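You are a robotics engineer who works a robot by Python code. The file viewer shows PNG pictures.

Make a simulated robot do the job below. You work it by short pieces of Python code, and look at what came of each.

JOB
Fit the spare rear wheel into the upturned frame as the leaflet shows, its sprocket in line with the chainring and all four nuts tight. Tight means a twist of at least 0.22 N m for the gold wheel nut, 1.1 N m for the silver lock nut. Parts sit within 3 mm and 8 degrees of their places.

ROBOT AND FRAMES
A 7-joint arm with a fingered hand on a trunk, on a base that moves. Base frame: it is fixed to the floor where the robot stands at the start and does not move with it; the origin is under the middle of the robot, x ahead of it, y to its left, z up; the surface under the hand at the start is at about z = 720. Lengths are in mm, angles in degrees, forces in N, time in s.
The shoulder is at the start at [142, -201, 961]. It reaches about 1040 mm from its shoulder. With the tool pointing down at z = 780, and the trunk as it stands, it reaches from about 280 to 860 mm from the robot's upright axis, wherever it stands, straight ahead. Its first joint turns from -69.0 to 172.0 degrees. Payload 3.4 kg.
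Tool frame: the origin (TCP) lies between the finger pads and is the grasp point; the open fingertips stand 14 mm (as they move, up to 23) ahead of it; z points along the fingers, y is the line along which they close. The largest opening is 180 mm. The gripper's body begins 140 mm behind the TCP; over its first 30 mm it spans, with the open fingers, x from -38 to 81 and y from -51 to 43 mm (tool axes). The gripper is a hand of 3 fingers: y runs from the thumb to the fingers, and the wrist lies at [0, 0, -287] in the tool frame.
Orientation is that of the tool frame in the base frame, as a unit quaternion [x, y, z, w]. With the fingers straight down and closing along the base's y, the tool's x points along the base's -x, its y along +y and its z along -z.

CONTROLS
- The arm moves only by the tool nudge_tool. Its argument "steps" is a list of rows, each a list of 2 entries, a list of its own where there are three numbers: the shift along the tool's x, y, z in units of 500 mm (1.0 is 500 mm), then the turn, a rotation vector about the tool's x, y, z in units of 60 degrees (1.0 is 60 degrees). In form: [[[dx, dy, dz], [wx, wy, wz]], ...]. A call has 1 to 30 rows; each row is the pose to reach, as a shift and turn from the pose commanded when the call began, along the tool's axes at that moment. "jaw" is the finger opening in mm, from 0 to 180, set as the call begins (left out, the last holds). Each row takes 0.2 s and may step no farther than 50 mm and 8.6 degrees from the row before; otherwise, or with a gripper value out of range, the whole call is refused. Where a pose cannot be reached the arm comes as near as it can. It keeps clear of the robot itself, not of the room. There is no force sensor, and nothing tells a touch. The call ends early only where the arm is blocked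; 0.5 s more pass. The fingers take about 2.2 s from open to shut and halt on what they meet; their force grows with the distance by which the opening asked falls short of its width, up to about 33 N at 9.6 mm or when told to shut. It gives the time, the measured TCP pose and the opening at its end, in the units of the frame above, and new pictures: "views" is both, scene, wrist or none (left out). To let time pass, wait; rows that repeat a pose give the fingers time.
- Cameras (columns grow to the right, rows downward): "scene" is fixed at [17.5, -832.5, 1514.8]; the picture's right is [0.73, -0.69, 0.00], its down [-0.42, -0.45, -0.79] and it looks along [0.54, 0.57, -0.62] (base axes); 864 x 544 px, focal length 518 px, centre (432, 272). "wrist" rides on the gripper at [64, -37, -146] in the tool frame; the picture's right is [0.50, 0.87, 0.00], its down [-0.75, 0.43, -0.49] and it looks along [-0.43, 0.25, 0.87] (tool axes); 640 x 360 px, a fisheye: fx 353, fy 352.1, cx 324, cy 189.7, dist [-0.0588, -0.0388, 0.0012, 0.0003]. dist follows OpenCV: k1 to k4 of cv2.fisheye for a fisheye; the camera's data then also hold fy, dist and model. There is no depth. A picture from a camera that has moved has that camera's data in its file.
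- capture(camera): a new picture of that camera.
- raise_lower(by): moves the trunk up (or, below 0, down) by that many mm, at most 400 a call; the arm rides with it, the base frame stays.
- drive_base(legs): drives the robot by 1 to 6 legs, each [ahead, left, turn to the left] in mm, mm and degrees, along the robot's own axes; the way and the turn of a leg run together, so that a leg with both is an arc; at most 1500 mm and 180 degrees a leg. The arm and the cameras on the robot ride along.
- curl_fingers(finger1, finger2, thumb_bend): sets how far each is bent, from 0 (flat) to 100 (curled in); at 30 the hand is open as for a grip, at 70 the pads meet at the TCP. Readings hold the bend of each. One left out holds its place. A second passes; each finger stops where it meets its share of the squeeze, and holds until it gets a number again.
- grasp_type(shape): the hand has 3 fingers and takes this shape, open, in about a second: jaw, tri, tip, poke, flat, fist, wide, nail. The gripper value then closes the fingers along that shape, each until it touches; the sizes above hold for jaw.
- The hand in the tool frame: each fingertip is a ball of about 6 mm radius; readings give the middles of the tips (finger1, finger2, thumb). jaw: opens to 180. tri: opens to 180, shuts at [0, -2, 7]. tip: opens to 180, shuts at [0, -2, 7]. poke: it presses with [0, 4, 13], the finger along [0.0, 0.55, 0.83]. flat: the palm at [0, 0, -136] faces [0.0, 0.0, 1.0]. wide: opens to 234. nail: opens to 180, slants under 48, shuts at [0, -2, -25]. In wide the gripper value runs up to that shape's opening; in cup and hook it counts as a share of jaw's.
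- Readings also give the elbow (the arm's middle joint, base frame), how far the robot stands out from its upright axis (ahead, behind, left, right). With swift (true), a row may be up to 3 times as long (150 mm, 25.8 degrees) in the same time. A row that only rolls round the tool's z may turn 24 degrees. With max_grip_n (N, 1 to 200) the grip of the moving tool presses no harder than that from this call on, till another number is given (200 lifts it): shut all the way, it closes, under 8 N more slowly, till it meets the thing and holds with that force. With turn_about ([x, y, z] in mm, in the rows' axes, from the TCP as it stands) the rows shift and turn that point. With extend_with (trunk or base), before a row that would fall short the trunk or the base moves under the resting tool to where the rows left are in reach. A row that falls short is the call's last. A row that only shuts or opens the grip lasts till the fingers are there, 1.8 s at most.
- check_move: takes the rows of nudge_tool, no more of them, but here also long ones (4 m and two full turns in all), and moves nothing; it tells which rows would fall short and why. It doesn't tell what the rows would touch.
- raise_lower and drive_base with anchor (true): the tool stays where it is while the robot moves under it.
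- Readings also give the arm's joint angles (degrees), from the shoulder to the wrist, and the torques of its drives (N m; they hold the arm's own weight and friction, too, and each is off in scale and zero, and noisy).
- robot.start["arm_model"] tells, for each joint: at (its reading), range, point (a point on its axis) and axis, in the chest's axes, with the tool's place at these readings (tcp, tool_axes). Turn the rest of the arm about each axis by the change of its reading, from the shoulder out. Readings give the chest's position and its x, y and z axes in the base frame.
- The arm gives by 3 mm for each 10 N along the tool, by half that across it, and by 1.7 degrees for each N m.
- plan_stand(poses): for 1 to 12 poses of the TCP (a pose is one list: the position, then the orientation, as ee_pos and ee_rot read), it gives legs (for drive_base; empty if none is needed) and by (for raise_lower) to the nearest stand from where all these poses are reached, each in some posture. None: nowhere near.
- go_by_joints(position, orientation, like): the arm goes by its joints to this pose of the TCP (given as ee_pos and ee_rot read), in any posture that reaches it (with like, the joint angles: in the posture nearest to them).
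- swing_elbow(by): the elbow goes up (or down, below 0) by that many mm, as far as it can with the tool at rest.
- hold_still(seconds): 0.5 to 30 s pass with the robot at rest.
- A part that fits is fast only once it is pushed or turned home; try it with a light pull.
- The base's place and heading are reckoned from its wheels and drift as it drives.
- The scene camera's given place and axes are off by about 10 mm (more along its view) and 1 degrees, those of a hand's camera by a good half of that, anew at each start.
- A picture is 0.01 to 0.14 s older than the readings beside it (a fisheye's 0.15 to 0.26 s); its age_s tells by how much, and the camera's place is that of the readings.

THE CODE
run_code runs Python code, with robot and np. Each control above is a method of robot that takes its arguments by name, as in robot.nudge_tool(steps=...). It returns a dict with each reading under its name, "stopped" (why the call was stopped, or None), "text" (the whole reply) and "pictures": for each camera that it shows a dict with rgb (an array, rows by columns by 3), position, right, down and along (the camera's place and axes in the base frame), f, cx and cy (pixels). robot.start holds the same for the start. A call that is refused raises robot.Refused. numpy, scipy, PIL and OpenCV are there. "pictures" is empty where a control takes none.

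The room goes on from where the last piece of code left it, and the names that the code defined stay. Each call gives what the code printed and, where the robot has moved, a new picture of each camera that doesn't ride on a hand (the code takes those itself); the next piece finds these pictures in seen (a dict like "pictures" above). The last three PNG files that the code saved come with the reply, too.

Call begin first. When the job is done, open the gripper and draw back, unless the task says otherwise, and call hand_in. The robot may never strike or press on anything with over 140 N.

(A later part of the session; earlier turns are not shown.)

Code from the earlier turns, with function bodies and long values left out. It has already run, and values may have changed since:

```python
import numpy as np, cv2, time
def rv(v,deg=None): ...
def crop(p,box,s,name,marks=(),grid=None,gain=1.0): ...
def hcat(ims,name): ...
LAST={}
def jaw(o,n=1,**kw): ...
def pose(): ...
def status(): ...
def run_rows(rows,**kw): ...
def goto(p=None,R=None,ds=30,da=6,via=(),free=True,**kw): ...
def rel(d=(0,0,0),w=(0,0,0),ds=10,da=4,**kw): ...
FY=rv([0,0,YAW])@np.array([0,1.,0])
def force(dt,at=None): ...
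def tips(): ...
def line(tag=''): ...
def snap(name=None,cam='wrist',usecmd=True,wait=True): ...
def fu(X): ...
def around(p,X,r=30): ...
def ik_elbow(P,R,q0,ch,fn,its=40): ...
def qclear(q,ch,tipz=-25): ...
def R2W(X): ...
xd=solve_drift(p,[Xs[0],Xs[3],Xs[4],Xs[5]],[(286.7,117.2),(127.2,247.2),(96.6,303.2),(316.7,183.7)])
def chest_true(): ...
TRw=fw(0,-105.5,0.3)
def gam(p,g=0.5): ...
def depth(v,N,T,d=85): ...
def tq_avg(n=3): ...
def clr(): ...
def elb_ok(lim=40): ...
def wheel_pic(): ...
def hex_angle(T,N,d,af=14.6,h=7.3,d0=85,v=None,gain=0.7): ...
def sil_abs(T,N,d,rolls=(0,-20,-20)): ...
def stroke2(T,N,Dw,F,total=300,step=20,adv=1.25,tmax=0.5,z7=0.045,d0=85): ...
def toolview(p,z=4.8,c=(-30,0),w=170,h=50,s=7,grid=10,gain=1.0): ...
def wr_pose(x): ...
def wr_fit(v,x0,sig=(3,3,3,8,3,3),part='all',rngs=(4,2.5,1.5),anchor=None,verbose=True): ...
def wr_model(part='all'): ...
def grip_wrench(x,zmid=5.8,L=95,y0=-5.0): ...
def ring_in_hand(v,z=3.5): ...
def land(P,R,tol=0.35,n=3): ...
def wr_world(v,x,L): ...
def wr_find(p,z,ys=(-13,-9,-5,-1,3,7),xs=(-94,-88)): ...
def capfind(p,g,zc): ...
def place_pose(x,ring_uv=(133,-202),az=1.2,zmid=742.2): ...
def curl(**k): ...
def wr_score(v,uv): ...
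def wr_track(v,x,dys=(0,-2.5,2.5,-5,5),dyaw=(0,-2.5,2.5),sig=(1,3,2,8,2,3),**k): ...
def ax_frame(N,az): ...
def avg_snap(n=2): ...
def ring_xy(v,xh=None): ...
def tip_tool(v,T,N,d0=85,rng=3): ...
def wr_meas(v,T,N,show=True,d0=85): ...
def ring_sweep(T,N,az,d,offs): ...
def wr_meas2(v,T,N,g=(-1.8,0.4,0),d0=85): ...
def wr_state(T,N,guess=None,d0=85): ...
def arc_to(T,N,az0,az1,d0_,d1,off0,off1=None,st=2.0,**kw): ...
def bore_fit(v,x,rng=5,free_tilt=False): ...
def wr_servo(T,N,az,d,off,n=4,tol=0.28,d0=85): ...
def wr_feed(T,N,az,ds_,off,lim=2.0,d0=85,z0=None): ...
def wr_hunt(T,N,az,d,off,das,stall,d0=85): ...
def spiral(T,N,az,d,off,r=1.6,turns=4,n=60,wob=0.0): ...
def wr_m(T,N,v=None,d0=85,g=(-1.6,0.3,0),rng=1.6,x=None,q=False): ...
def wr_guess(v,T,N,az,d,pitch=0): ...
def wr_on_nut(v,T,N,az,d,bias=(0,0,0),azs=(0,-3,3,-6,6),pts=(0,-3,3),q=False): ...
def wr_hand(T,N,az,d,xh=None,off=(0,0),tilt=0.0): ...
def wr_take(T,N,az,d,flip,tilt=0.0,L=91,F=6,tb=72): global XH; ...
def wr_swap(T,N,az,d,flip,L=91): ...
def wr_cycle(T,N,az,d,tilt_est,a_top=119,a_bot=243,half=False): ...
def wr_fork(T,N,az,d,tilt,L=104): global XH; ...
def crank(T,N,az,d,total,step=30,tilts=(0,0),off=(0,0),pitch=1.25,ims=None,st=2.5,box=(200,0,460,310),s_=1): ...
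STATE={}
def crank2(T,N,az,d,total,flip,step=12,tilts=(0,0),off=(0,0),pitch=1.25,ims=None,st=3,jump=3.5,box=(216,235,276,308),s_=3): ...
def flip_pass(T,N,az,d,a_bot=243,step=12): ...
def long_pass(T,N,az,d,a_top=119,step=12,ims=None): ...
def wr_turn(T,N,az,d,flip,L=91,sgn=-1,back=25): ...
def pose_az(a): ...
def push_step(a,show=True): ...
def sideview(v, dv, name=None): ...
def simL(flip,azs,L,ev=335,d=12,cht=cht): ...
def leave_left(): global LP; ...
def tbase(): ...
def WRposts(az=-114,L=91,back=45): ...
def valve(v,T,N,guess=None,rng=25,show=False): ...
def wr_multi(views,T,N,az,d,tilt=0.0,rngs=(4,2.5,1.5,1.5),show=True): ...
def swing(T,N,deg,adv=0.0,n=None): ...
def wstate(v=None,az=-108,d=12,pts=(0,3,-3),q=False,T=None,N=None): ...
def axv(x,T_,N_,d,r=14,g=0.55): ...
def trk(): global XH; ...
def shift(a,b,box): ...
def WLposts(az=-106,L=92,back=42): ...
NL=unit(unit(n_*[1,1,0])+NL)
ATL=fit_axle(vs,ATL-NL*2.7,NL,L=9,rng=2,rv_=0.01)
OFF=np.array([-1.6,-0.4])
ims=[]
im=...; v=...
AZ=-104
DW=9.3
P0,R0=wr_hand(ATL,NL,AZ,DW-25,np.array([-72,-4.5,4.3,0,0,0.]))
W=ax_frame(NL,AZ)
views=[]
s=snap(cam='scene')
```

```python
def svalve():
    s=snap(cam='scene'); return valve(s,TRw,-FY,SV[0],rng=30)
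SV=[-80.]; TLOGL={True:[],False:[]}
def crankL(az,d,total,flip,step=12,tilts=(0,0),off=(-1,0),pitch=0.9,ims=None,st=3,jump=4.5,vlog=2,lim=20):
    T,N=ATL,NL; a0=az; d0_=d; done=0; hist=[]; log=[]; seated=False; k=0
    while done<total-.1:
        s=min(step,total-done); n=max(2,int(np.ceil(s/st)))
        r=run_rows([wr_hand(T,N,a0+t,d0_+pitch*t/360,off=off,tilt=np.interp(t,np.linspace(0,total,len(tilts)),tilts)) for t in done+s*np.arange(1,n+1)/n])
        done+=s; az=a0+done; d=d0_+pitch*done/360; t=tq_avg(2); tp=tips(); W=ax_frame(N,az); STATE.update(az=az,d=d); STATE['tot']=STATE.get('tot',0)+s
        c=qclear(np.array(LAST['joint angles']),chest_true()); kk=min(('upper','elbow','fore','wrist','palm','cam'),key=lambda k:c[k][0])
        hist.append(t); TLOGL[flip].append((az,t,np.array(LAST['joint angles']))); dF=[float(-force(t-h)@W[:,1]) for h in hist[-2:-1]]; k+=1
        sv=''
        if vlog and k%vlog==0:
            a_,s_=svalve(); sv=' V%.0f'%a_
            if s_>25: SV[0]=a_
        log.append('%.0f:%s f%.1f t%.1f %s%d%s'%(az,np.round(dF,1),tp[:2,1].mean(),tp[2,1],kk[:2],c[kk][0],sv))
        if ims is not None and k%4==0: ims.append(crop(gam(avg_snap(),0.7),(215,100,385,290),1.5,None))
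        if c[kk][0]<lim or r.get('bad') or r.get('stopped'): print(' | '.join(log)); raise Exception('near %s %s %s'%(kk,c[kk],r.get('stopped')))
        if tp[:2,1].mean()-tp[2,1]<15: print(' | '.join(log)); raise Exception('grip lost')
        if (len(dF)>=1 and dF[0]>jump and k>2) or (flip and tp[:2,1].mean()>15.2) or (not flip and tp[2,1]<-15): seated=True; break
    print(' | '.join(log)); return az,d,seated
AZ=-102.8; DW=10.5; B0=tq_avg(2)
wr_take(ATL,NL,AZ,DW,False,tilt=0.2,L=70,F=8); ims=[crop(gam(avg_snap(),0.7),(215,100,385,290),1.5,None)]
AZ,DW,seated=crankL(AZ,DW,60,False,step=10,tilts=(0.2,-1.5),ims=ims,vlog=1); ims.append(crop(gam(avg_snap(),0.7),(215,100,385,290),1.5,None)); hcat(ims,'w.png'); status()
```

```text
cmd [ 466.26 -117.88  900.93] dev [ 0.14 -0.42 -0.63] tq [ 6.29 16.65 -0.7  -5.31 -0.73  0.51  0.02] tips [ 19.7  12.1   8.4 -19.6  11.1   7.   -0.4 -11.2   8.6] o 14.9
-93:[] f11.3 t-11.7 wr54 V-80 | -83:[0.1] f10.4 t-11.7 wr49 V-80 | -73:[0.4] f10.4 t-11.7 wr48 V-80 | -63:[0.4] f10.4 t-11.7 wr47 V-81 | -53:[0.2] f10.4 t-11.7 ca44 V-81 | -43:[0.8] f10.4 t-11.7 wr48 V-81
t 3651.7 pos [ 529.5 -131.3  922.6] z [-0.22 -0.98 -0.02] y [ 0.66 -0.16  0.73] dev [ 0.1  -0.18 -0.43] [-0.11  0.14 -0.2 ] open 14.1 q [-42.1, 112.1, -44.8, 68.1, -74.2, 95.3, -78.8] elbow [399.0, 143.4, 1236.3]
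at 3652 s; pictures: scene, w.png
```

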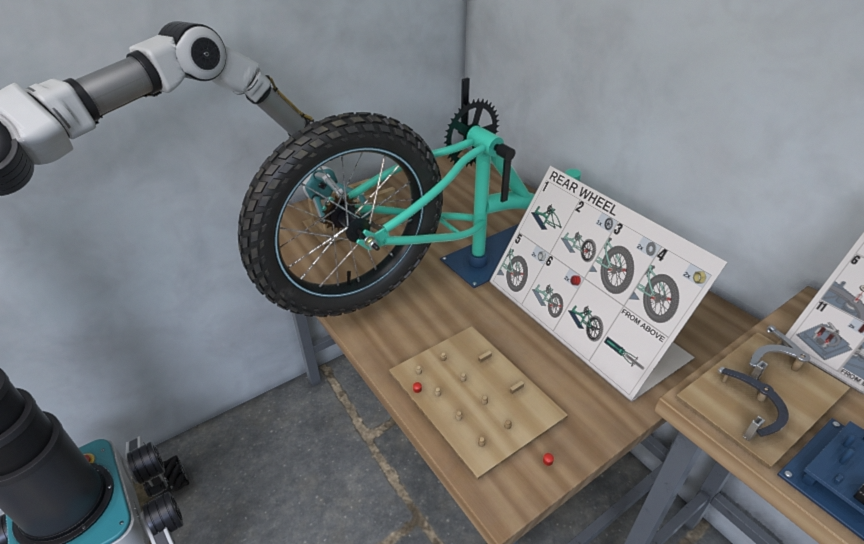

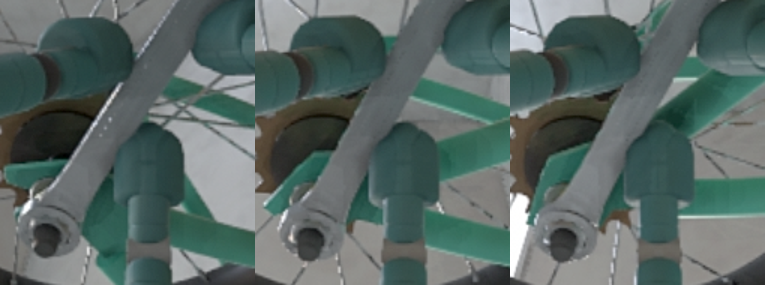

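```python
ims=[]
AZ,DW,seated=crankL(AZ,DW,120-AZ,False,step=14,tilts=(-1.5,-1.5,-1.5,0,0),ims=ims,vlog=3); ims.append(crop(gam(avg_snap(),0.7),(215,100,385,290),1.5,None)); hcat(ims,'w.png'); status(); clr(); print(seated,STATE)
```

```text
-29:[] f10.4 t-12.7 wr53 | -15:[0.5] f10.4 t-12.7 wr63 | -1:[0.8] f10.4 t-12.7 wr78 V-82 | 13:[0.1] f10.4 t-12.7 el86 | 27:[0.6] f10.4 t-12.7 el78 | 41:[-0.] f10.4 t-12.7 el69 V-82 | 55:[0.] f10.4 t-12.7 el62 | 69:[0.] f10.4 t-12.7 el52 | 83:[0.6] f10.2 t-11.6 el39 V-83 | 97:[0.4] f10.2 t-11.6 el27 | 111:[-0.2] f11.0 t-11.6 el26 | 120:[-0.1] f10.7 t-11.6 el32 V-84
t 3678.8 pos [ 446.8 -112.8 1030.5] z [-0.23 -0.97  0.  ] y [-0.84  0.2  -0.5 ] dev [1.03 0.47 1.29] [-0.15 -0.03  0.13] open 13.8 q [-40.1, 136.0, -63.0, 94.7, -58.7, 81.4, 84.1] elbow [344.5, 242.8, 1344.3]
{'palm': (114, 'wall'), 'cam': (180, 'wheel'), 'fing': (34, 'wheel'), 'upper': (71, 'wall'), 'elbow': (32, 'wall'), 'fore': (66, 'wall'), 'wrist': (112, 'wall')} elbow [-216.  420.  375.]
False {'az': 120.00000000000001, 'd': 11.057, 'tot': 222.8}
at 3679 s; pictures: scene, w.png
```

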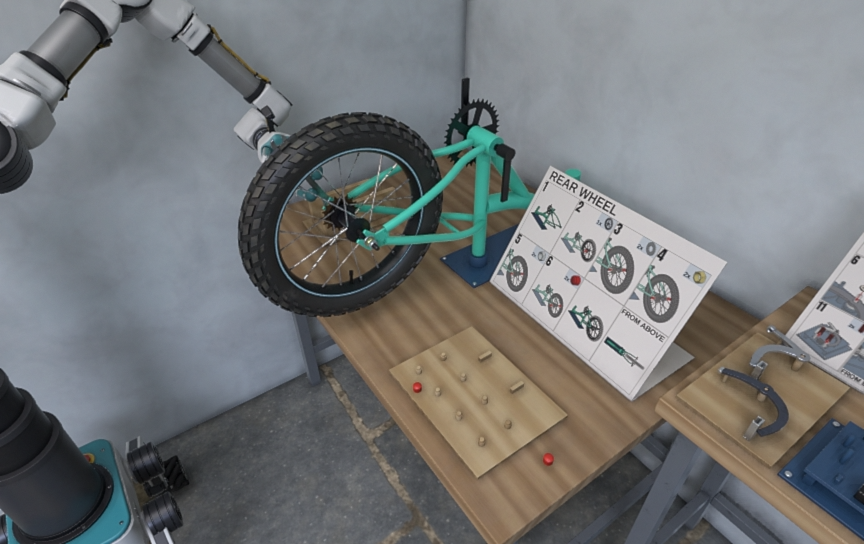

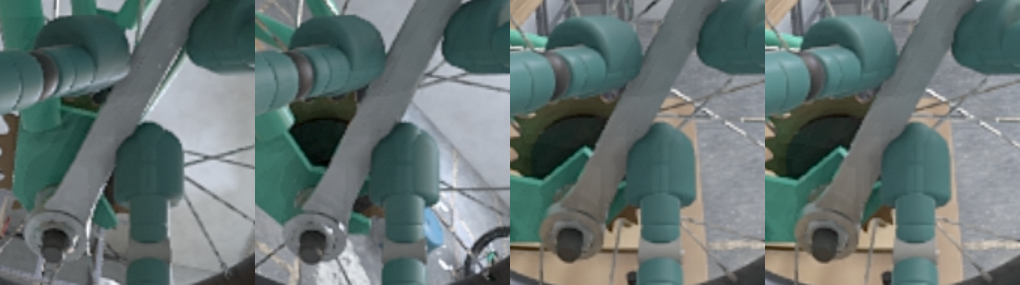

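```python
def swapL(az,d,flip,L=70):
    jaw(62,1,max_grip_n=8); rel(NL*25,ds=6); xh=np.array([(1 if flip else -1)*L,-4.5,4.3,0,0,180. if flip else 0.]); P,R=wr_hand(ATL,NL,az,d-25,xh); Pc,Rc=pose()
    run_rows([(Pc+(P-Pc)*t,R@rv([0,0,180*(1-t)])) for t in np.arange(0,16)/15],da=20) if False else run_rows([(Pc+(P-Pc)*t,R@rv([0,0,180*(1-t)])) for t in np.arange(0,25)/24])
    jaw(46); v=avg_snap(); elb_ok(22)
    azm,tilt,C,Wm,uv=wr_on_nut(v,ATL,NL,az,d,bias=(-1.8,0,0)); return azm,tilt,v,uv
azm,tilt,v,uv=swapL(AZ-2,DW,True); clr(); status()
crop(gam(v,0.7),(150,0,500,330),2.5,'w.png',marks=list(uv[::3]))
```

```text
wrench az 116.0 tilt inward 3.0 ring off [0.6 1.9 8.1] score 18.72
{'palm': (90, 'wall'), 'cam': (147, 'wheel'), 'fing': (50, 'wheel'), 'upper': (154, 'wall'), 'elbow': (111, 'wall'), 'fore': (91, 'wall'), 'wrist': (87, 'wall')} elbow [-182.  337.  389.]
t 3689.7 pos [ 457.6  -91.6 1034.7] z [-0.23 -0.97  0.  ] y [ 0.86 -0.2   0.47] dev [ 0.27 -1.26  1.18] [-0.23  0.11  0.04] open 46.6 q [-21.2, 127.6, -58.6, 90.7, -72.8, 100.2, -92.5] elbow [358.5, 154.1, 1357.9]
at 3690 s; pictures: scene, w.png
```

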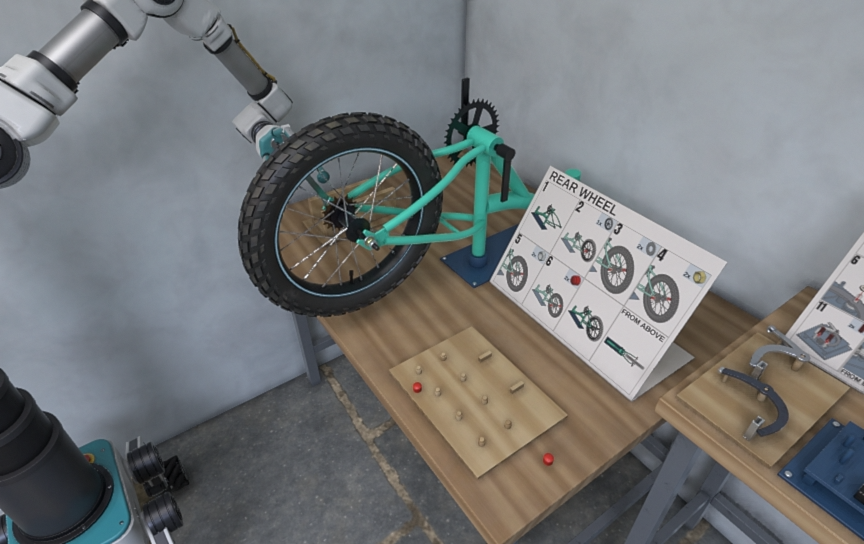

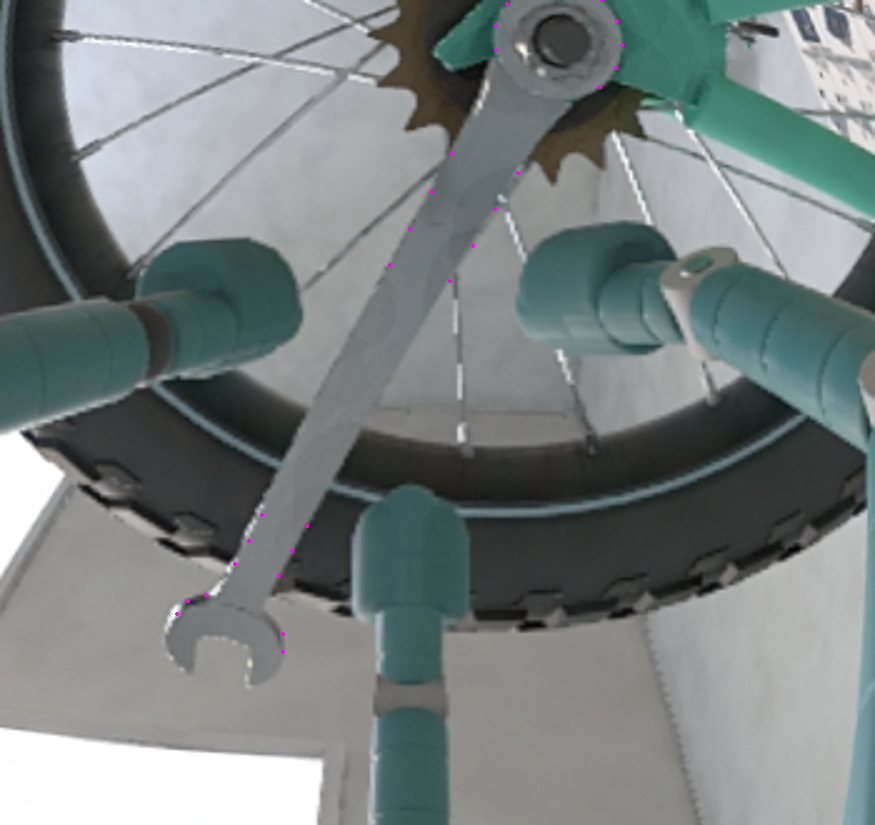

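```python
ims=[]; wr_fork(ATL,NL,azm+1,DW,0.3,L=70); ims.append(crop(gam(avg_snap(),0.7),(250,0,440,200),1.5,None))
AZ,DW,seated=crankL(azm+1,DW,243-azm-1,True,step=14,tilts=(0.3,-0.5,-0.5),off=(0,0),vlog=3); ims.append(crop(gam(avg_snap(),0.7),(250,0,440,200),1.5,None)); hcat(ims,'w.png'); status(); print(seated,STATE)
```

```text
131:[] f10.8 t-23.0 el112 | 145:[0.3] f12.1 t-23.0 el107 | 159:[0.2] f11.9 t-23.0 el97 V-84 | 173:[-0.1] f11.0 t-23.0 el92 | 187:[0.] f11.3 t-23.0 el88 | 201:[-0.3] f11.3 t-23.0 el86 V-85 | 215:[0.2] f12.1 t-23.0 el84 | 229:[0.6] f11.5 t-23.0 el83 | 243:[0.9] f11.9 t-23.0 wr73 V-86
t 3713.4 pos [ 449.5 -114.8  907.7] z [-0.24 -0.97 -0.  ] y [-0.87  0.21  0.45] dev [ 0.   -0.63  0.87] [-0.23 -0.18  0.01] open 34.3 q [-48.1, 117.8, -43.7, 82.6, -66.3, 89.7, 37.8] elbow [391.1, 177.9, 1250.9]
False {'az': np.float64(242.9533781388875), 'd': 11.372, 'tot': 348.8}
at 3713 s; pictures: scene, w.png
```

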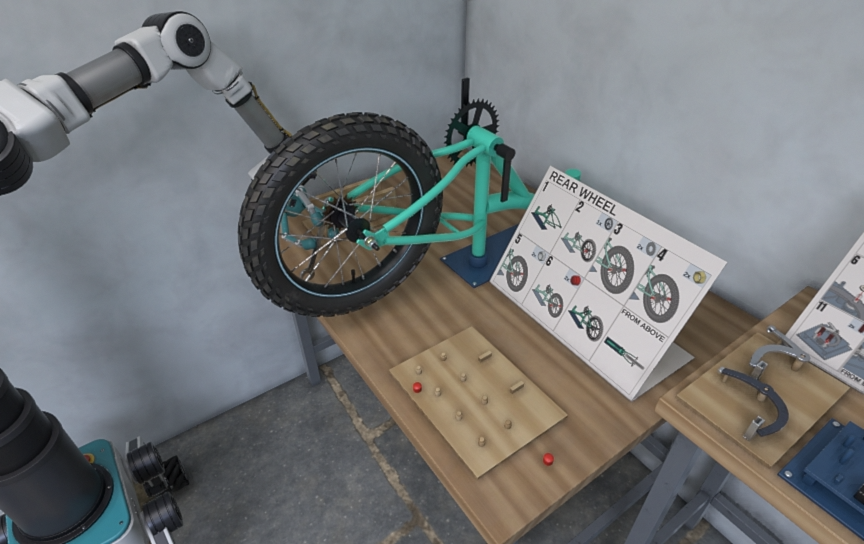

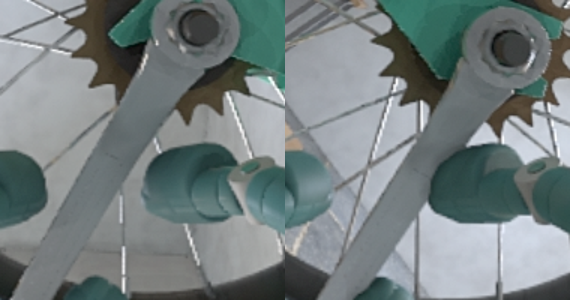

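```python
def passN(az,d,a_top=84,step=14,ims=None):
    azm,tilt,v,uv=swapL(az-2,d,False); ims.append(crop(gam(v,0.6),(225,195,295,275),3,None))
    if abs(azm-az)>10: raise Exception('wrench moved')
    t0=float(np.clip(tilt*0.5,-2,1.5)); wr_take(ATL,NL,azm,d,False,tilt=t0,L=70,F=8)
    return crankL(azm,d,a_top-azm,False,step=step,tilts=(t0,-1.8,-1.8,-1.8,-1.8,-.5),vlog=4)
def passF(az,d,a_bot=243,step=14,ims=None):
    azm,tilt,v,uv=swapL(az-2,d,True); ims.append(crop(gam(v,0.6),(335,0,415,60),3,None))
    if abs(azm-az)>16: raise Exception('wrench moved')
    wr_fork(ATL,NL,azm+1,d,0.0,L=70)
    return crankL(azm+1,d,a_bot-azm-1,True,step=step,tilts=(0,-0.5,-0.5),off=(0,0),vlog=4)
ims=[]; AZ-=360
AZ,DW,seated=passN(AZ,DW,a_top=96,ims=ims); print(seated,STATE); hcat(ims,'w.png')
if not seated: AZ,DW,seated=passF(AZ,DW,ims=ims); print(seated,STATE)
hcat(ims,'w.png')
```

```text
wrench az -117.2 tilt inward -3.9 ring off [ 2.3 -1.4  7. ] score 20.06
 cmd [ 450.62 -112.31  906.66] dev [-0.12  0.91  1.14] tq [ 5.57 16.72 -0.04 -5.3  -0.77 -0.01 -0.03] tips [ 18.2  13.3   8.  -19.5  12.1   7.5  -0.1  -9.1   7.2] o 14.1
-103:[] f12.9 t-9.1 wr68 | -89:[0.6] f12.1 t-9.1 wr60 | -75:[1.2] f11.4 t-9.1 wr55 | -61:[0.8] f11.4 t-9.1 ca46 V-87 | -47:[0.6] f11.3 t-6.1 ca42 | -33:[0.7] f11.3 t-7.1 wr52 | -19:[0.4] f11.3 t-7.1 wr62 | -5:[0.2] f11.3 t-7.1 wr74 V-88 | 9:[0.7] f11.3 t-7.1 wr87 | 23:[0.6] f11.3 t-7.1 el83 | 37:[0.5] f11.3 t-7.7 el76 | 51:[0.2] f11.3 t-8.3 el63 V-89 | 65:[-0.1] f11.3 t-8.3 el55 | 79:[0.1] f11.3 t-8.6 el45 | 93:[0.5] f11.3 t-8.6 el35 | 96:[-0.1] f11.3 t-7.1 el32 V-89
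False {'az': np.float64(96.0), 'd': np.float64(11.904902484101695), 'tot': np.float64(561.960993640678)}
wrench az 86.5 tilt inward 2.5 ring off [0.4 1.7 9.6] score 13.61
102:[] f11.1 t-22.5 el105 | 116:[-1.1] f12.0 t-22.5 el98 | 130:[1.] f11.7 t-22.5 el91 | 144:[0.1] f12.1 t-22.5 el81 V-90 | 158:[0.1] f12.6 t-22.5 el72 | 172:[-0.1] f12.0 t-22.5 el66 | 186:[-0.2] f11.8 t-22.5 el59 | 200:[-0.3] f12.1 t-22.5 el56 V-91 | 214:[-0.2] f12.3 t-22.5 el48 | 228:[0.7] f12.3 t-22.5 el57 | 242:[0.3] f12.3 t-22.5 el68 | 243:[-0.5] f11.8 t-22.5 el69 V-91
False {'az': np.float64(243.0), 'd': np.float64(12.29360141541543), 'tot': np.float64(717.4405661661718)}
at 3803 s; pictures: scene, w.png
```

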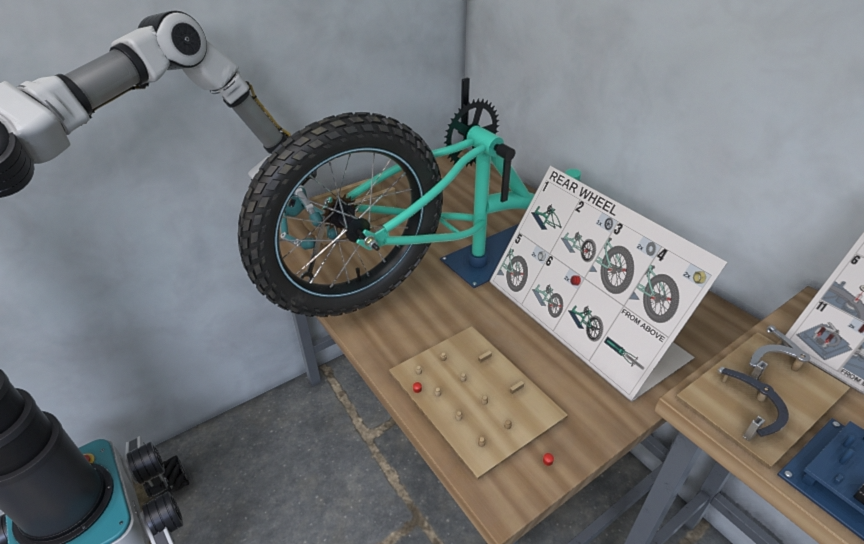

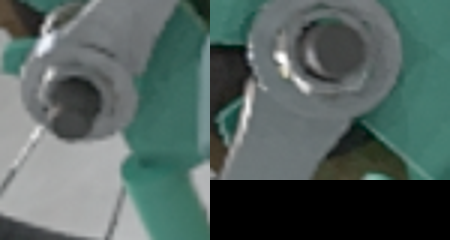

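```python
AZ-=360
azm,tilt,v,uv=swapL(AZ-2,DW-3,False); im=crop(gam(v,0.6),(225,195,295,275),6,None)
def wr_views(az,d,tilt=0,flip=False,L=72):
    P0,R0=pose(); W=ax_frame(NL,az); views=[avg_snap()]
    for dy,dx in (((-40,8),(25,0)) if not flip else ((40,-10),(-25,-10))):
        goto(P0+W[:,1]*dy+W[:,0]*dx,R0,ds=14,free=False); views.append(avg_snap()); elb_ok(22)
    goto(P0,R0,ds=14,free=False); return views
views=wr_views(azm,DW-3)
for d_,t_ in ((7,-3),(10,0),(12,-3)): xm=wr_multi(views,ATL,NL,azm,d_,t_,show=False)
hcat([im,crop(gam(views[2],0.6),around(views[2],ATL-NL*10,38),6,None)],'w.png')
```

```text
wrench az -117.5 tilt inward -4.3 ring off [ 2.6 -1.8  7.9] score 20.77
multi: off [ 2.5 -1.8] d 7.0 az -117.5 tilt -3.5 roll -5.7 res 0.15 depth at 91: 1.4
multi: off [-0.7 -1.3] d 11.9 az -116.7 tilt 0.1 roll -4.8 res 0.26 depth at 91: 12.1
multi: off [-0.3 -1.4] d 11.5 az -116.6 tilt 0.3 roll -3.9 res 0.24 depth at 91: 11.9
at 3818 s; pictures: scene, w.png
```

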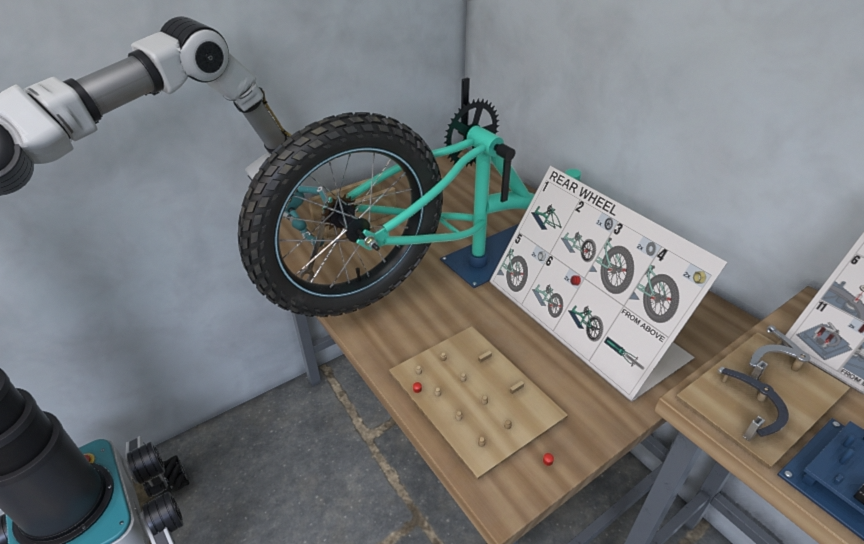

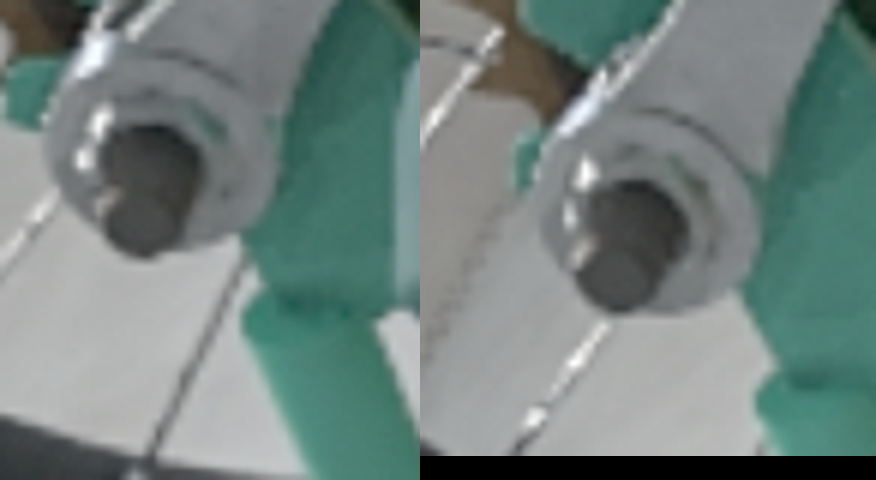

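```python
def passN(az,d,a_top=90,step=14,ims=None,swap=True):
    if swap:
        azm,tilt,v,uv=swapL(az-2,d,False); ims.append(crop(gam(v,0.6),(225,195,295,275),4,None))
        if abs(azm-az)>10: raise Exception('wrench moved')
        views=wr_views(azm,d); xm=wr_multi(views,ATL,NL,azm,d+0.5,0,show=False)
    else: xm=XM
    azm=xm[3]-0.5; t0=float(np.clip(xm[4],-2,2)); d=float(np.clip(xm[2],d-1,min(d+1,14.3)))
    wr_take(ATL,NL,azm,d,False,tilt=t0,L=70,F=8)
    return crankL(azm,d,a_top-azm,False,step=step,tilts=(t0,-.8,-1.8,-1.8,-1.8,-.5),vlog=4,pitch=0.7)
def passF(az,d,a_bot=243,step=14,ims=None):
    azm,tilt,v,uv=swapL(az-2,d,True); ims.append(crop(gam(v,0.6),(335,0,415,60),4,None))
    if abs(azm-az)>16: raise Exception('wrench moved')
    wr_fork(ATL,NL,azm+1,d,0.0,L=70)
    return crankL(azm+1,d,a_bot-azm-1,True,step=step,tilts=(0,-0.3,-0.3),off=(0,0),vlog=4,pitch=0.7)
XM=np.array([-0.7,-1.3,12.0,-116.7,0.1,0]); DW=12.0; ims=[]
AZ,DW,seated=passN(-116.7,DW,a_top=88,ims=ims,swap=False); print(seated,STATE)
if not seated: AZ,DW,seated=passF(AZ,DW,ims=ims); print(seated,STATE)
ims.append(crop(gam(avg_snap(),0.7),(250,0,440,200),1.5,None)); hcat(ims,'w.png')
```

```text
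cmd [ 449.76 -115.33  906.51] dev [ 1.04 -1.17 -1.31] tq [ 5.76 16.78  0.2  -5.45 -0.69  0.03 -0.05] tips [ 18.9  10.4   7.8 -19.7  11.2   7.3   0.2 -12.5   7.7] o 14.8
-103:[] f10.8 t-12.5 wr61 | -89:[0.5] f10.8 t-12.5 wr54 | -75:[0.5] f10.8 t-12.5 wr49 | -61:[0.7] f10.8 t-12.9 ca47 V-92 | -47:[0.5] f10.8 t-12.9 ca47 | -33:[0.5] f10.8 t-12.9 wr53 | -19:[1.1] f10.8 t-12.9 wr65 | -5:[0.4] f10.8 t-12.9 wr76 V-93 | 9:[0.1] f10.8 t-12.9 wr89 | 23:[0.5] f10.8 t-12.9 el93 | 37:[-0.] f10.8 t-12.9 el81 | 51:[0.4] f10.8 t-12.9 el72 V-93 | 65:[-0.1] f10.8 t-12.9 el64 | 79:[0.] f10.8 t-12.9 el55 | 88:[0.4] f10.8 t-12.9 el49
False {'az': np.float64(87.99999999999999), 'd': np.float64(12.399), 'tot': np.float64(922.6405661661718)}
wrench az 78.2 tilt inward 1.3 ring off [0.3 2.5 9. ] score 10.74
93:[] f10.9 t-22.6 el114 | 107:[-0.] f11.8 t-22.6 el108 | 121:[0.3] f12.1 t-22.6 el100 | 135:[0.] f11.9 t-22.6 el93 V-94 | 149:[0.] f11.3 t-22.6 el86 | 163:[-0.2] f11.9 t-22.6 el79 | 177:[0.6] f11.9 t-22.6 el70 | 191:[-0.2] f11.2 t-22.6 el65 V-95 | 205:[0.5] f11.7 t-22.6 el61 | 219:[0.3] f11.9 t-22.6 el55 | 233:[0.3] f11.5 t-22.6 el64 | 243:[0.5] f11.8 t-22.6 wr72 V-95
False {'az': np.float64(243.0), 'd': np.float64(12.717441306238477), 'tot': np.float64(1086.4103808031036)}
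at 3894 s; pictures: scene, w.png
```

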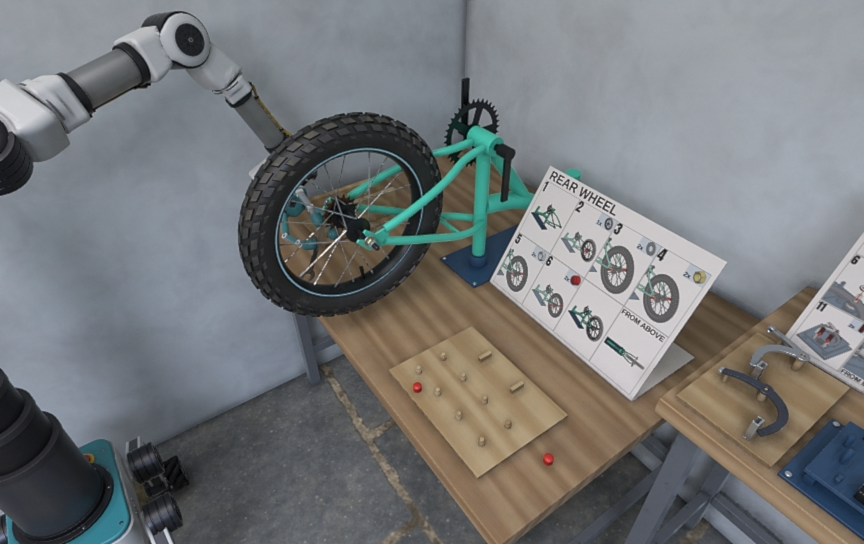

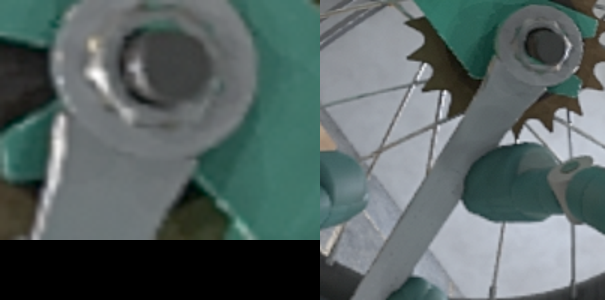

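```python
def crankL(az,d,total,flip,step=12,tilts=(0,0),off=(-1,0),pitch=0.9,ims=None,st=3,jump=4.0,vlog=1,lim=20):
    T,N=ATL,NL; a0=az; d0_=d; done=0; hist=[]; log=[]; seated=False; k=0
    while done<total-.1:
        s=min(step,total-done); n=max(2,int(np.ceil(s/st)))
        r=run_rows([wr_hand(T,N,a0+t,d0_+pitch*t/360,off=off,tilt=np.interp(t,np.linspace(0,total,len(tilts)),tilts)) for t in done+s*np.arange(1,n+1)/n])
        done+=s; az=a0+done; d=d0_+pitch*done/360; t=tq_avg(2); tp=tips(); W=ax_frame(N,az); STATE.update(az=az,d=d); STATE['tot']=STATE.get('tot',0)+s
        c=qclear(np.array(LAST['joint angles']),chest_true()); kk=min(('upper','elbow','fore','wrist','palm','cam'),key=lambda k:c[k][0])
        hist.append(t); TLOGL[flip].append((az,t,np.array(LAST['joint angles']))); dF=[float(-force(t-h)@W[:,1]) for h in hist[-2:-1]]; k+=1
        a_,s_=svalve(); dv=0
        if s_>22: dv=a_-SV[0]; SV[0]=a_
        log.append('%.0f:%s f%.1f t%.1f %s%d V%.0f(%d)'%(az,np.round(dF,1),tp[:2,1].mean(),tp[2,1],kk[:2],c[kk][0],a_,s_))
        if c[kk][0]<lim or r.get('bad') or r.get('stopped'): print(' | '.join(log)); raise Exception('near %s %s %s'%(kk,c[kk],r.get('stopped')))
        if tp[:2,1].mean()-tp[2,1]<15: print(' | '.join(log)); raise Exception('grip lost')
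        if abs(dv)>3 or (len(dF)>=1 and dF[0]>jump and k>2) or (flip and tp[:2,1].mean()>15.2) or (not flip and tp[2,1]<-15.5): seated=True; break
    print(' | '.join(log)); return az,d,seated
def passF(az,d,a_bot=243,step=14,ims=None):
    azm,tilt,v,uv=swapL(az-(10 if az<100 else 3),d,True); ims.append(crop(gam(v,0.6),(150,0,450,300),1,None,marks=list(uv[::3])))
    if abs(azm-az)>18: raise Exception('wrench moved')
    wr_fork(ATL,NL,azm+1,d,0.0,L=70)
    return crankL(azm+1,d,a_bot-azm-1,True,step=step,tilts=(0,-0.3,-0.3),off=(0,0),pitch=0.7)
ims=[]; AZ-=360
AZ,DW,seated=passN(AZ,DW,a_top=88,ims=ims); print(seated,STATE); hcat(ims,'w.png')
if not seated: AZ,DW,seated=passF(AZ,DW,ims=ims); print(seated,STATE)
ims.append(crop(gam(avg_snap(),0.7),(215,0,440,290),1.2,None)); hcat(ims,'w.png')
```

```text
wrench az -117.5 tilt inward -3.8 ring off [ 2.  -1.8  9.3] score 20.42
multi: off [-1.5 -1. ] d 13.5 az -116.7 tilt -0.1 roll -5.7 res 0.19 depth at 91: 13.5
 cmd [ 449.41 -116.63  906.54] dev [ 0.19 -0.07  1.16] tq [ 5.83 15.81  0.17 -5.35 -0.75  0.11  0.02] tips [ 19.2  12.1   8.  -19.2  12.    8.1   0.1  -9.9   7.5] o 14.8
-103:[] f12.4 t-9.0 wr62 V-95(57) | -89:[1.3] f12.4 t-9.0 wr56 V-96(56) | -75:[0.4] f12.4 t-9.0 wr51 V-96(58) | -61:[0.4] f12.4 t-9.0 wr49 V-96(60) | -47:[0.7] f11.3 t-8.9 wr48 V-96(61) | -33:[0.8] f12.3 t-8.9 wr54 V-96(60) | -19:[0.4] f12.3 t-8.9 wr61 V-96(60) | -5:[0.8] f12.3 t-8.9 wr73 V-96(58) | 9:[0.] f12.3 t-9.2 wr86 V-97(58) | 23:[0.8] f12.3 t-9.2 el83 V-97(57) | 37:[0.2] f12.3 t-9.2 el75 V-97(58) | 51:[0.7] f12.3 t-9.2 el66 V-97(58) | 65:[0.4] f12.3 t-9.2 el53 V-97(59) | 79:[0.8] f13.1 t-9.2 el43 V-97(59) | 88:[-0.1] f13.1 t-9.2 el37 V-97(58)
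False {'az': np.float64(88.0), 'd': np.float64(13.94096831541668), 'tot': np.float64(1291.6376731437633)}
wrench az 74.3 tilt inward 2.4 ring off [-0.2  1.3 12.1] score 17.11
89:[] f12.2 t-24.1 wr116 V-97(57) | 103:[-0.1] f11.1 t-24.1 el115 V-97(57) | 117:[0.3] f12.4 t-24.1 el109 V-97(55) | 131:[-0.1] f12.5 t-24.1 el103 V-97(55) | 145:[0.3] f11.1 t-24.1 el97 V-97(55) | 159:[-0.1] f10.7 t-24.1 el87 V-97(56) | 173:[-0.] f11.8 t-24.1 el81 V-97(55) | 187:[0.4] f10.9 t-24.1 el77 V-97(54) | 201:[-0.] f11.9 t-24.1 el74 V-97(53) | 215:[0.] f12.1 t-24.1 el69 V-97(52) | 229:[0.3] f11.6 t-24.1 el73 V-97(53) | 243:[0.6] f11.6 t-24.1 wr73 V-97(54)
False {'az': np.float64(243.0), 'd': np.float64(14.267030690598807), 'tot': np.float64(1459.3268946660005)}
at 3996 s; pictures: scene, w.png
```

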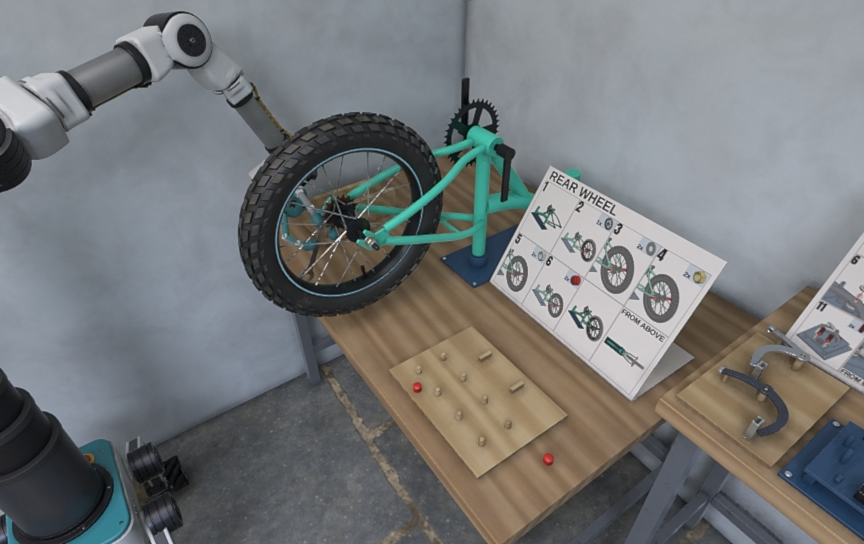

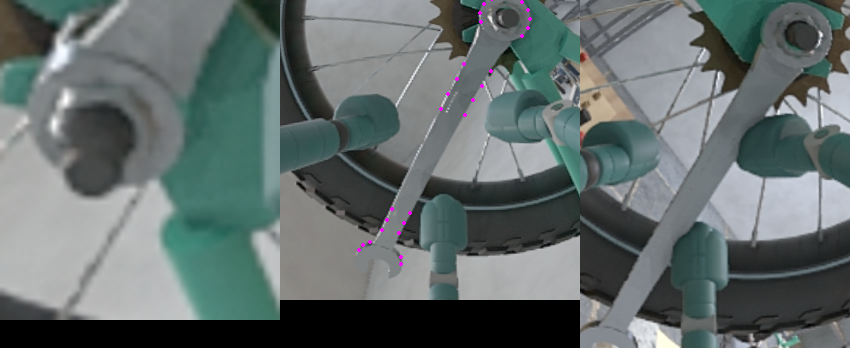

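```python
AZ-=360
azm,tilt,v,uv=swapL(AZ-2,DW,False); ims=[crop(gam(v,0.6),(225,195,295,275),6,None)]
views=wr_views(azm,DW); xm=wr_multi(views,ATL,NL,azm,14.5,0,show=False); ims.append(crop(gam(views[2],0.6),around(views[2],ATL-NL*12,38),6,None)); hcat(ims,'w.png')
```

```text
wrench az -118.4 tilt inward -4.9 ring off [ 1.8 -1.6 10.1] score 19.79
DEV [ 0.9  -3.8   1.21] [-0.29  0.02  0.27]
multi: off [-1.2 -1. ] d 14.2 az -117.5 tilt 0.1 roll -4.9 res 0.24 depth at 91: 14.4
at 4011 s; pictures: scene, w.png
```

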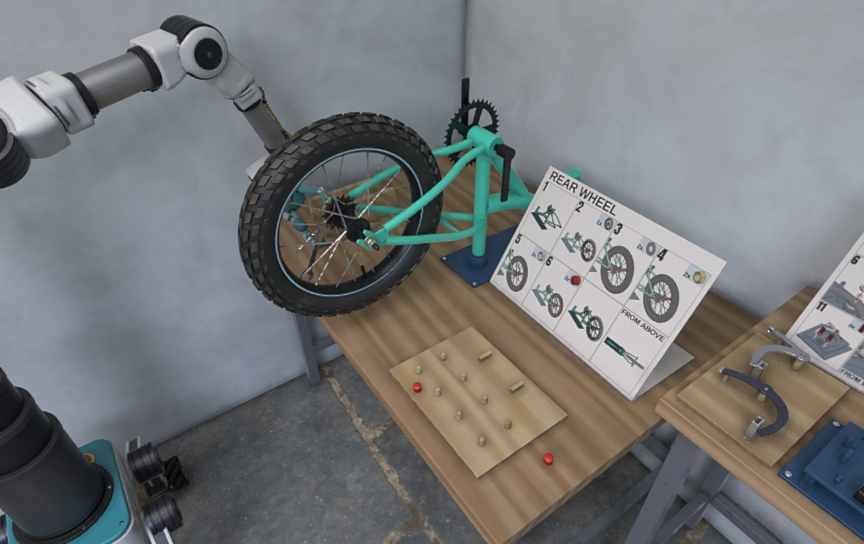

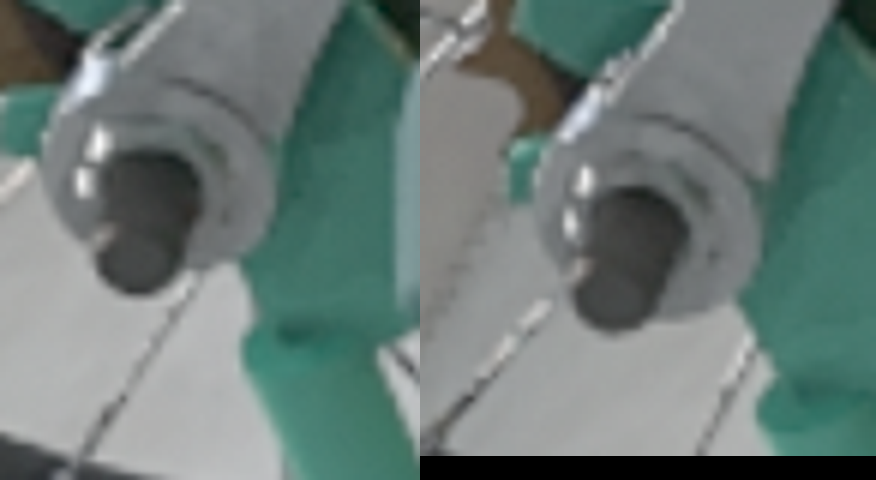

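```python
AZ=xm[3]-0.5; DW=14.0; B0=tq_avg(2)
wr_take(ATL,NL,AZ,DW,False,tilt=0.0,L=70,F=8)
AZ,DW,seated=crankL(AZ,DW,88-AZ,False,step=10,tilts=(0,-.8,-2,-2.2,-2,-.5),pitch=-0.5,jump=3.0); print(seated,STATE)
crop(gam(avg_snap(),0.7),(180,0,460,310),2,'w.png'); status()
```

```text
cmd [ 448.44 -116.94  906.96] dev [-1.64 -2.16  0.94] tq [ 5.71 15.27 -0.16 -4.63 -0.38  0.36  0.05] tips [ 18.9  11.8   8.4 -19.1  11.3   7.4  -0.7 -13.4   7.6] o 15.8
-108:[] f11.6 t-15.6 wr64 V-97(52)
True {'az': np.float64(-108.02693197160556), 'd': 13.98611111111111, 'tot': np.float64(1469.3268946660005)}
t 4019.8 pos [ 457.5 -119.3  904.6] z [-0.24 -0.97 -0.  ] y [ 0.92 -0.23 -0.31] dev [-1.99  0.04  1.04] [-0.12  0.03 -0.3 ] open 17.8 q [-41.3, 110.1, -41.3, 78.6, -75.2, 97.8, -131.9] elbow [399.8, 130.1, 1245.4]
at 4020 s; pictures: scene, w.png
```

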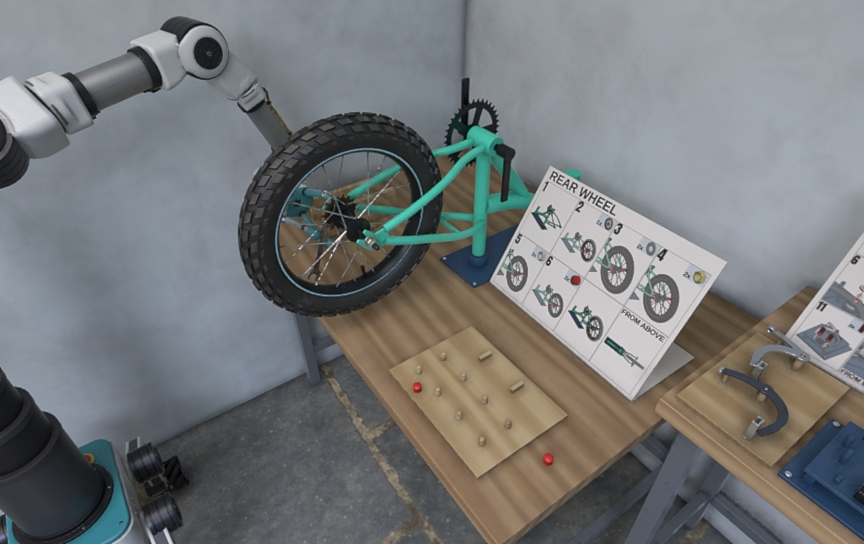

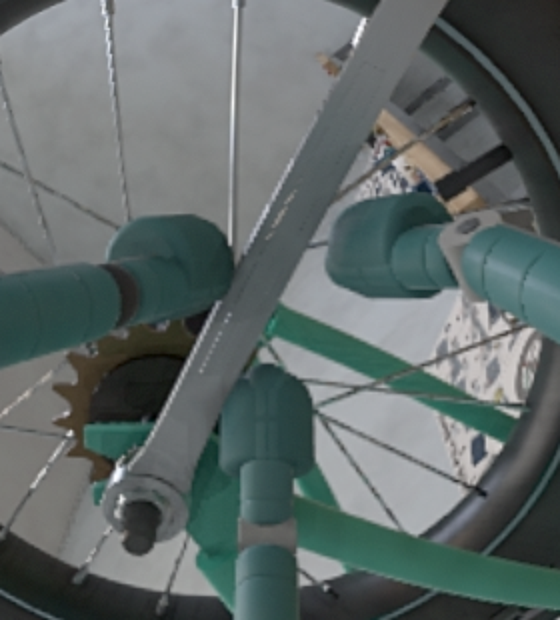

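```python
t=tq_avg(4); W=ax_frame(NL,AZ); print('vs free hand',np.round(W.T@-force(t-B0),1))
for a,tt,q in TLOGL[False]:
    if -112<a<-100: print(round(a),np.round(W.T@-force(t-tt),1),np.round(q))
print([(round(a),np.round(ax_frame(NL,a)[:,1]@-force(tt-B0),1)) for a,tt,q in TLOGL[True] if a>225])
line(); v=avg_snap(); azm,tilt,C,Wm,uv=wr_on_nut(v,ATL,NL,AZ-4,DW,bias=(-1.8,0,0))
```

```text
vs free hand [-0.4  4.8  1.8]
-103 [0.2 1.1 2.1] [ -35.  112.  -46.   80.  -74.   97. -128.]
-103 [0.8 0.9 3. ] [ -35.  110.  -46.   79.  -77.   99. -128.]
-103 [-0.3  1.3  1.5] [ -40.  111.  -42.   78.  -75.   97. -128.]
-108 [ 0.2 -0.2  0.1] [ -41.  110.  -41.   79.  -75.   98. -132.]
[(229, np.float64(3.0)), (243, np.float64(3.7)), (228, np.float64(4.3)), (242, np.float64(4.6)), (243, np.float64(4.0)), (233, np.float64(2.9)), (243, np.float64(3.3)), (229, np.float64(2.5)), (243, np.float64(3.1))]
 cmd [ 459.49 -119.34  903.56] dev [-1.99 -0.06  0.94] tq [ 5.74 15.53 -0.67 -5.44 -1.08 -0.13  0.08] tips [ 18.9  11.8   8.4 -19.1  11.3   7.4  -0.6 -15.6   9.5] o 17.8
wrench az -112.3 tilt inward -4.0 ring off [ 2.  -2.   9.7] score 19.68
at 4022 s; pictures: scene
```

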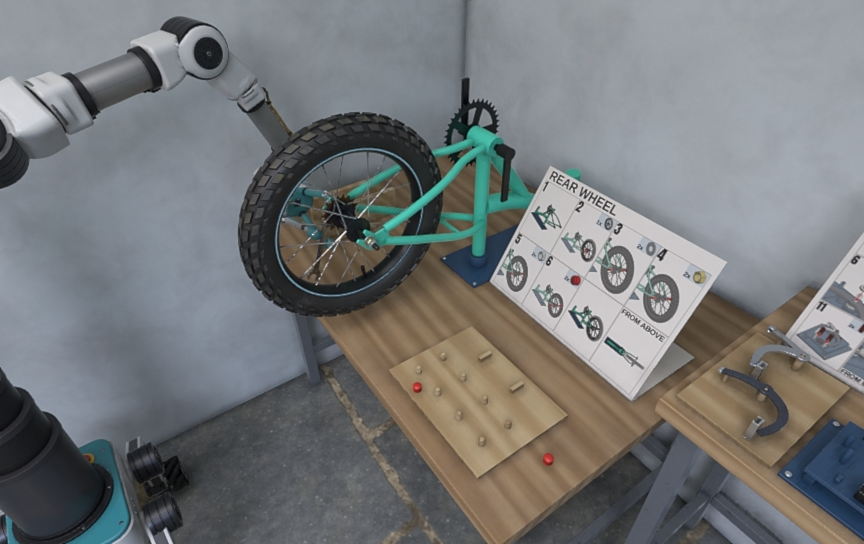

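```python
rel([0,0,0],max_grip_n=16); curl(thumb_bend=72); line()
def stepN(a,L=70,tilt=0.0,off=(-1,0)):
    run_rows([wr_hand(ATL,NL,a-1,DW,off=off,tilt=tilt),wr_hand(ATL,NL,a,DW,off=off,tilt=tilt)]); t=tq_avg(3); W=ax_frame(NL,a); F=W.T@-force(t-B0); tp=tips(); sv=svalve()
    print('az %.1f F %s torque %.2f tips y %s thumb z %.1f valve %.1f'%(a,np.round(F,1),F[1]*L/1000,np.round(tp[:,1],1),tp[2,2],sv[0]),elb_ok(20)); return F[1]
for i in range(4):
    AZ+=4
    if stepN(AZ)>8: break
v=avg_snap(); azm,tilt,C,Wm,uv=wr_on_nut(v,ATL,NL,AZ-4,DW,bias=(-1.8,0,0)); crop(gam(v,0.7),(180,0,460,310),2,'w.png')
```

```text
cmd [ 459.49 -119.34  903.56] dev [-3.59 -0.96  1.24] tq [ 5.78 16.72  0.01 -6.54 -1.86 -0.56  0.05] tips [ 19.1  11.8   8.  -18.9  12.1   7.6   0.2  -8.7   6.6] o 13.7
az -104.0 F [-0.5  9.7  0.2] torque 0.68 tips y [ 11.8  12.1 -10.2] thumb z 7.7 valve -97.6 61
wrench az -106.1 tilt inward -4.1 ring off [ 1.5 -1.3 11. ] score 17.92
at 4026 s; pictures: scene, w.png
```

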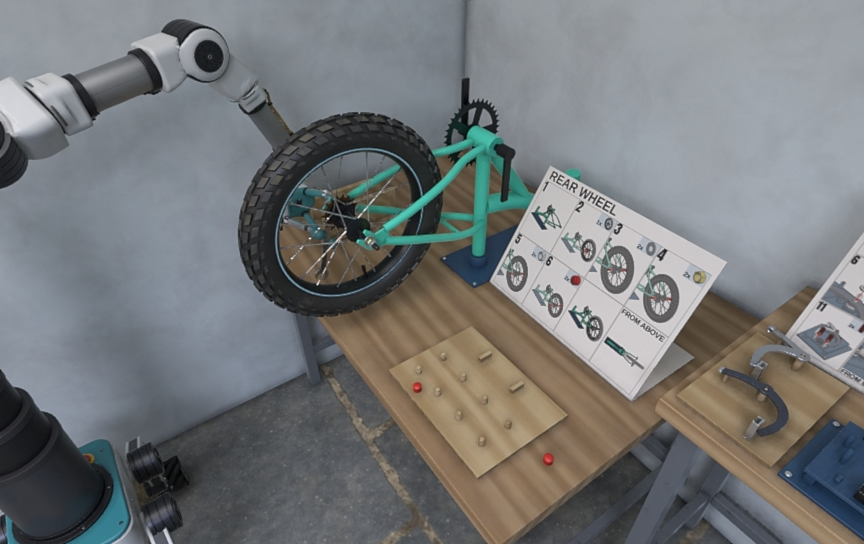

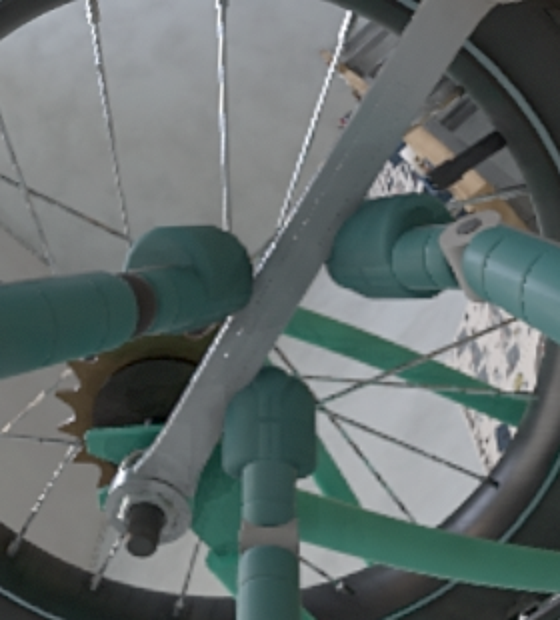

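```python
run_rows([wr_hand(ATL,NL,AZ-k,DW,off=(-1,0)) for k in (2,4,6,8)]); AZ-=8
jaw(62,1,max_grip_n=8); rel(NL*25,ds=6); jaw(46)
views=wr_views(AZ,DW); xm=wr_multi(views,ATL,NL,-110,14.2,0,show=True)
cht=chest_true(); Rd=rv(xd[3:])
for L,tl in ((95,-4),(104,-5),(90,0)):
    q=np.array([-50,108,-35,75,-76,97,50.])
    for az in (250,265,280):
        P,R=wr_hand(ATL,NL,az,14.2-(L+8)*np.sin(np.radians(tl)),np.array([L,1,4,0,0,180.]),(0,0),tl)
        q,e=ik_elbow(R2W(P),Rd@R,q,cht,lambda x:fu(x)[1]-340); c=qclear(q,cht); print(L,tl,az,np.round(q).astype(int),{k:(round(v[0]),v[1][:3]) for k,v in c.items() if v[0]<70})
```

```text
multi: off [ 2.2 -1. ] d 10.6 az -106.9 tilt 4.1 roll -1.2 res 0.15 depth at 91: 17.1
95 -4 250 [-48 112 -39  79 -69  92  46] {'palm': (64, 'sta'), 'fing': (44, 'whe'), 'fore': (66, 'sta'), 'wrist': (57, 'sta')}
95 -4 265 [-52 112 -36  74 -69  91  58] {'palm': (48, 'sta'), 'fing': (44, 'whe'), 'fore': (51, 'sta'), 'wrist': (47, 'sta')}
95 -4 280 [-55 111 -35  70 -69  91  69] {'palm': (38, 'sta'), 'fing': (44, 'whe'), 'fore': (42, 'sta'), 'wrist': (39, 'sta')}
104 -5 250 [-49 112 -38  79 -68  91  46] {'palm': (62, 'sta'), 'fing': (50, 'whe'), 'fore': (64, 'sta'), 'wrist': (54, 'sta')}
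104 -5 265 [-53 111 -36  74 -69  90  58] {'palm': (44, 'sta'), 'fing': (50, 'whe'), 'fore': (48, 'sta'), 'wrist': (44, 'sta')}
104 -5 280 [-56 111 -34  70 -69  90  69] {'palm': (33, 'sta'), 'fing': (50, 'whe'), 'fore': (39, 'sta'), 'wrist': (35, 'sta')}
90 0 250 [-52 111 -34  78 -72  95  47] {'palm': (60, 'sta'), 'fing': (45, 'whe'), 'fore': (60, 'sta'), 'wrist': (45, 'sta')}
90 0 265 [-56 110 -31  72 -72  95  58] {'palm': (40, 'sta'), 'fing': (45, 'whe'), 'fore': (40, 'sta'), 'wrist': (33, 'sta')}
90 0 280 [-60 110 -29  67 -71  95  69] {'palm': (27, 'sta'), 'fing': (45, 'whe'), 'fore': (27, 'sta'), 'wrist': (25, 'sta')}
at 4037 s; pictures: scene, w.png
```

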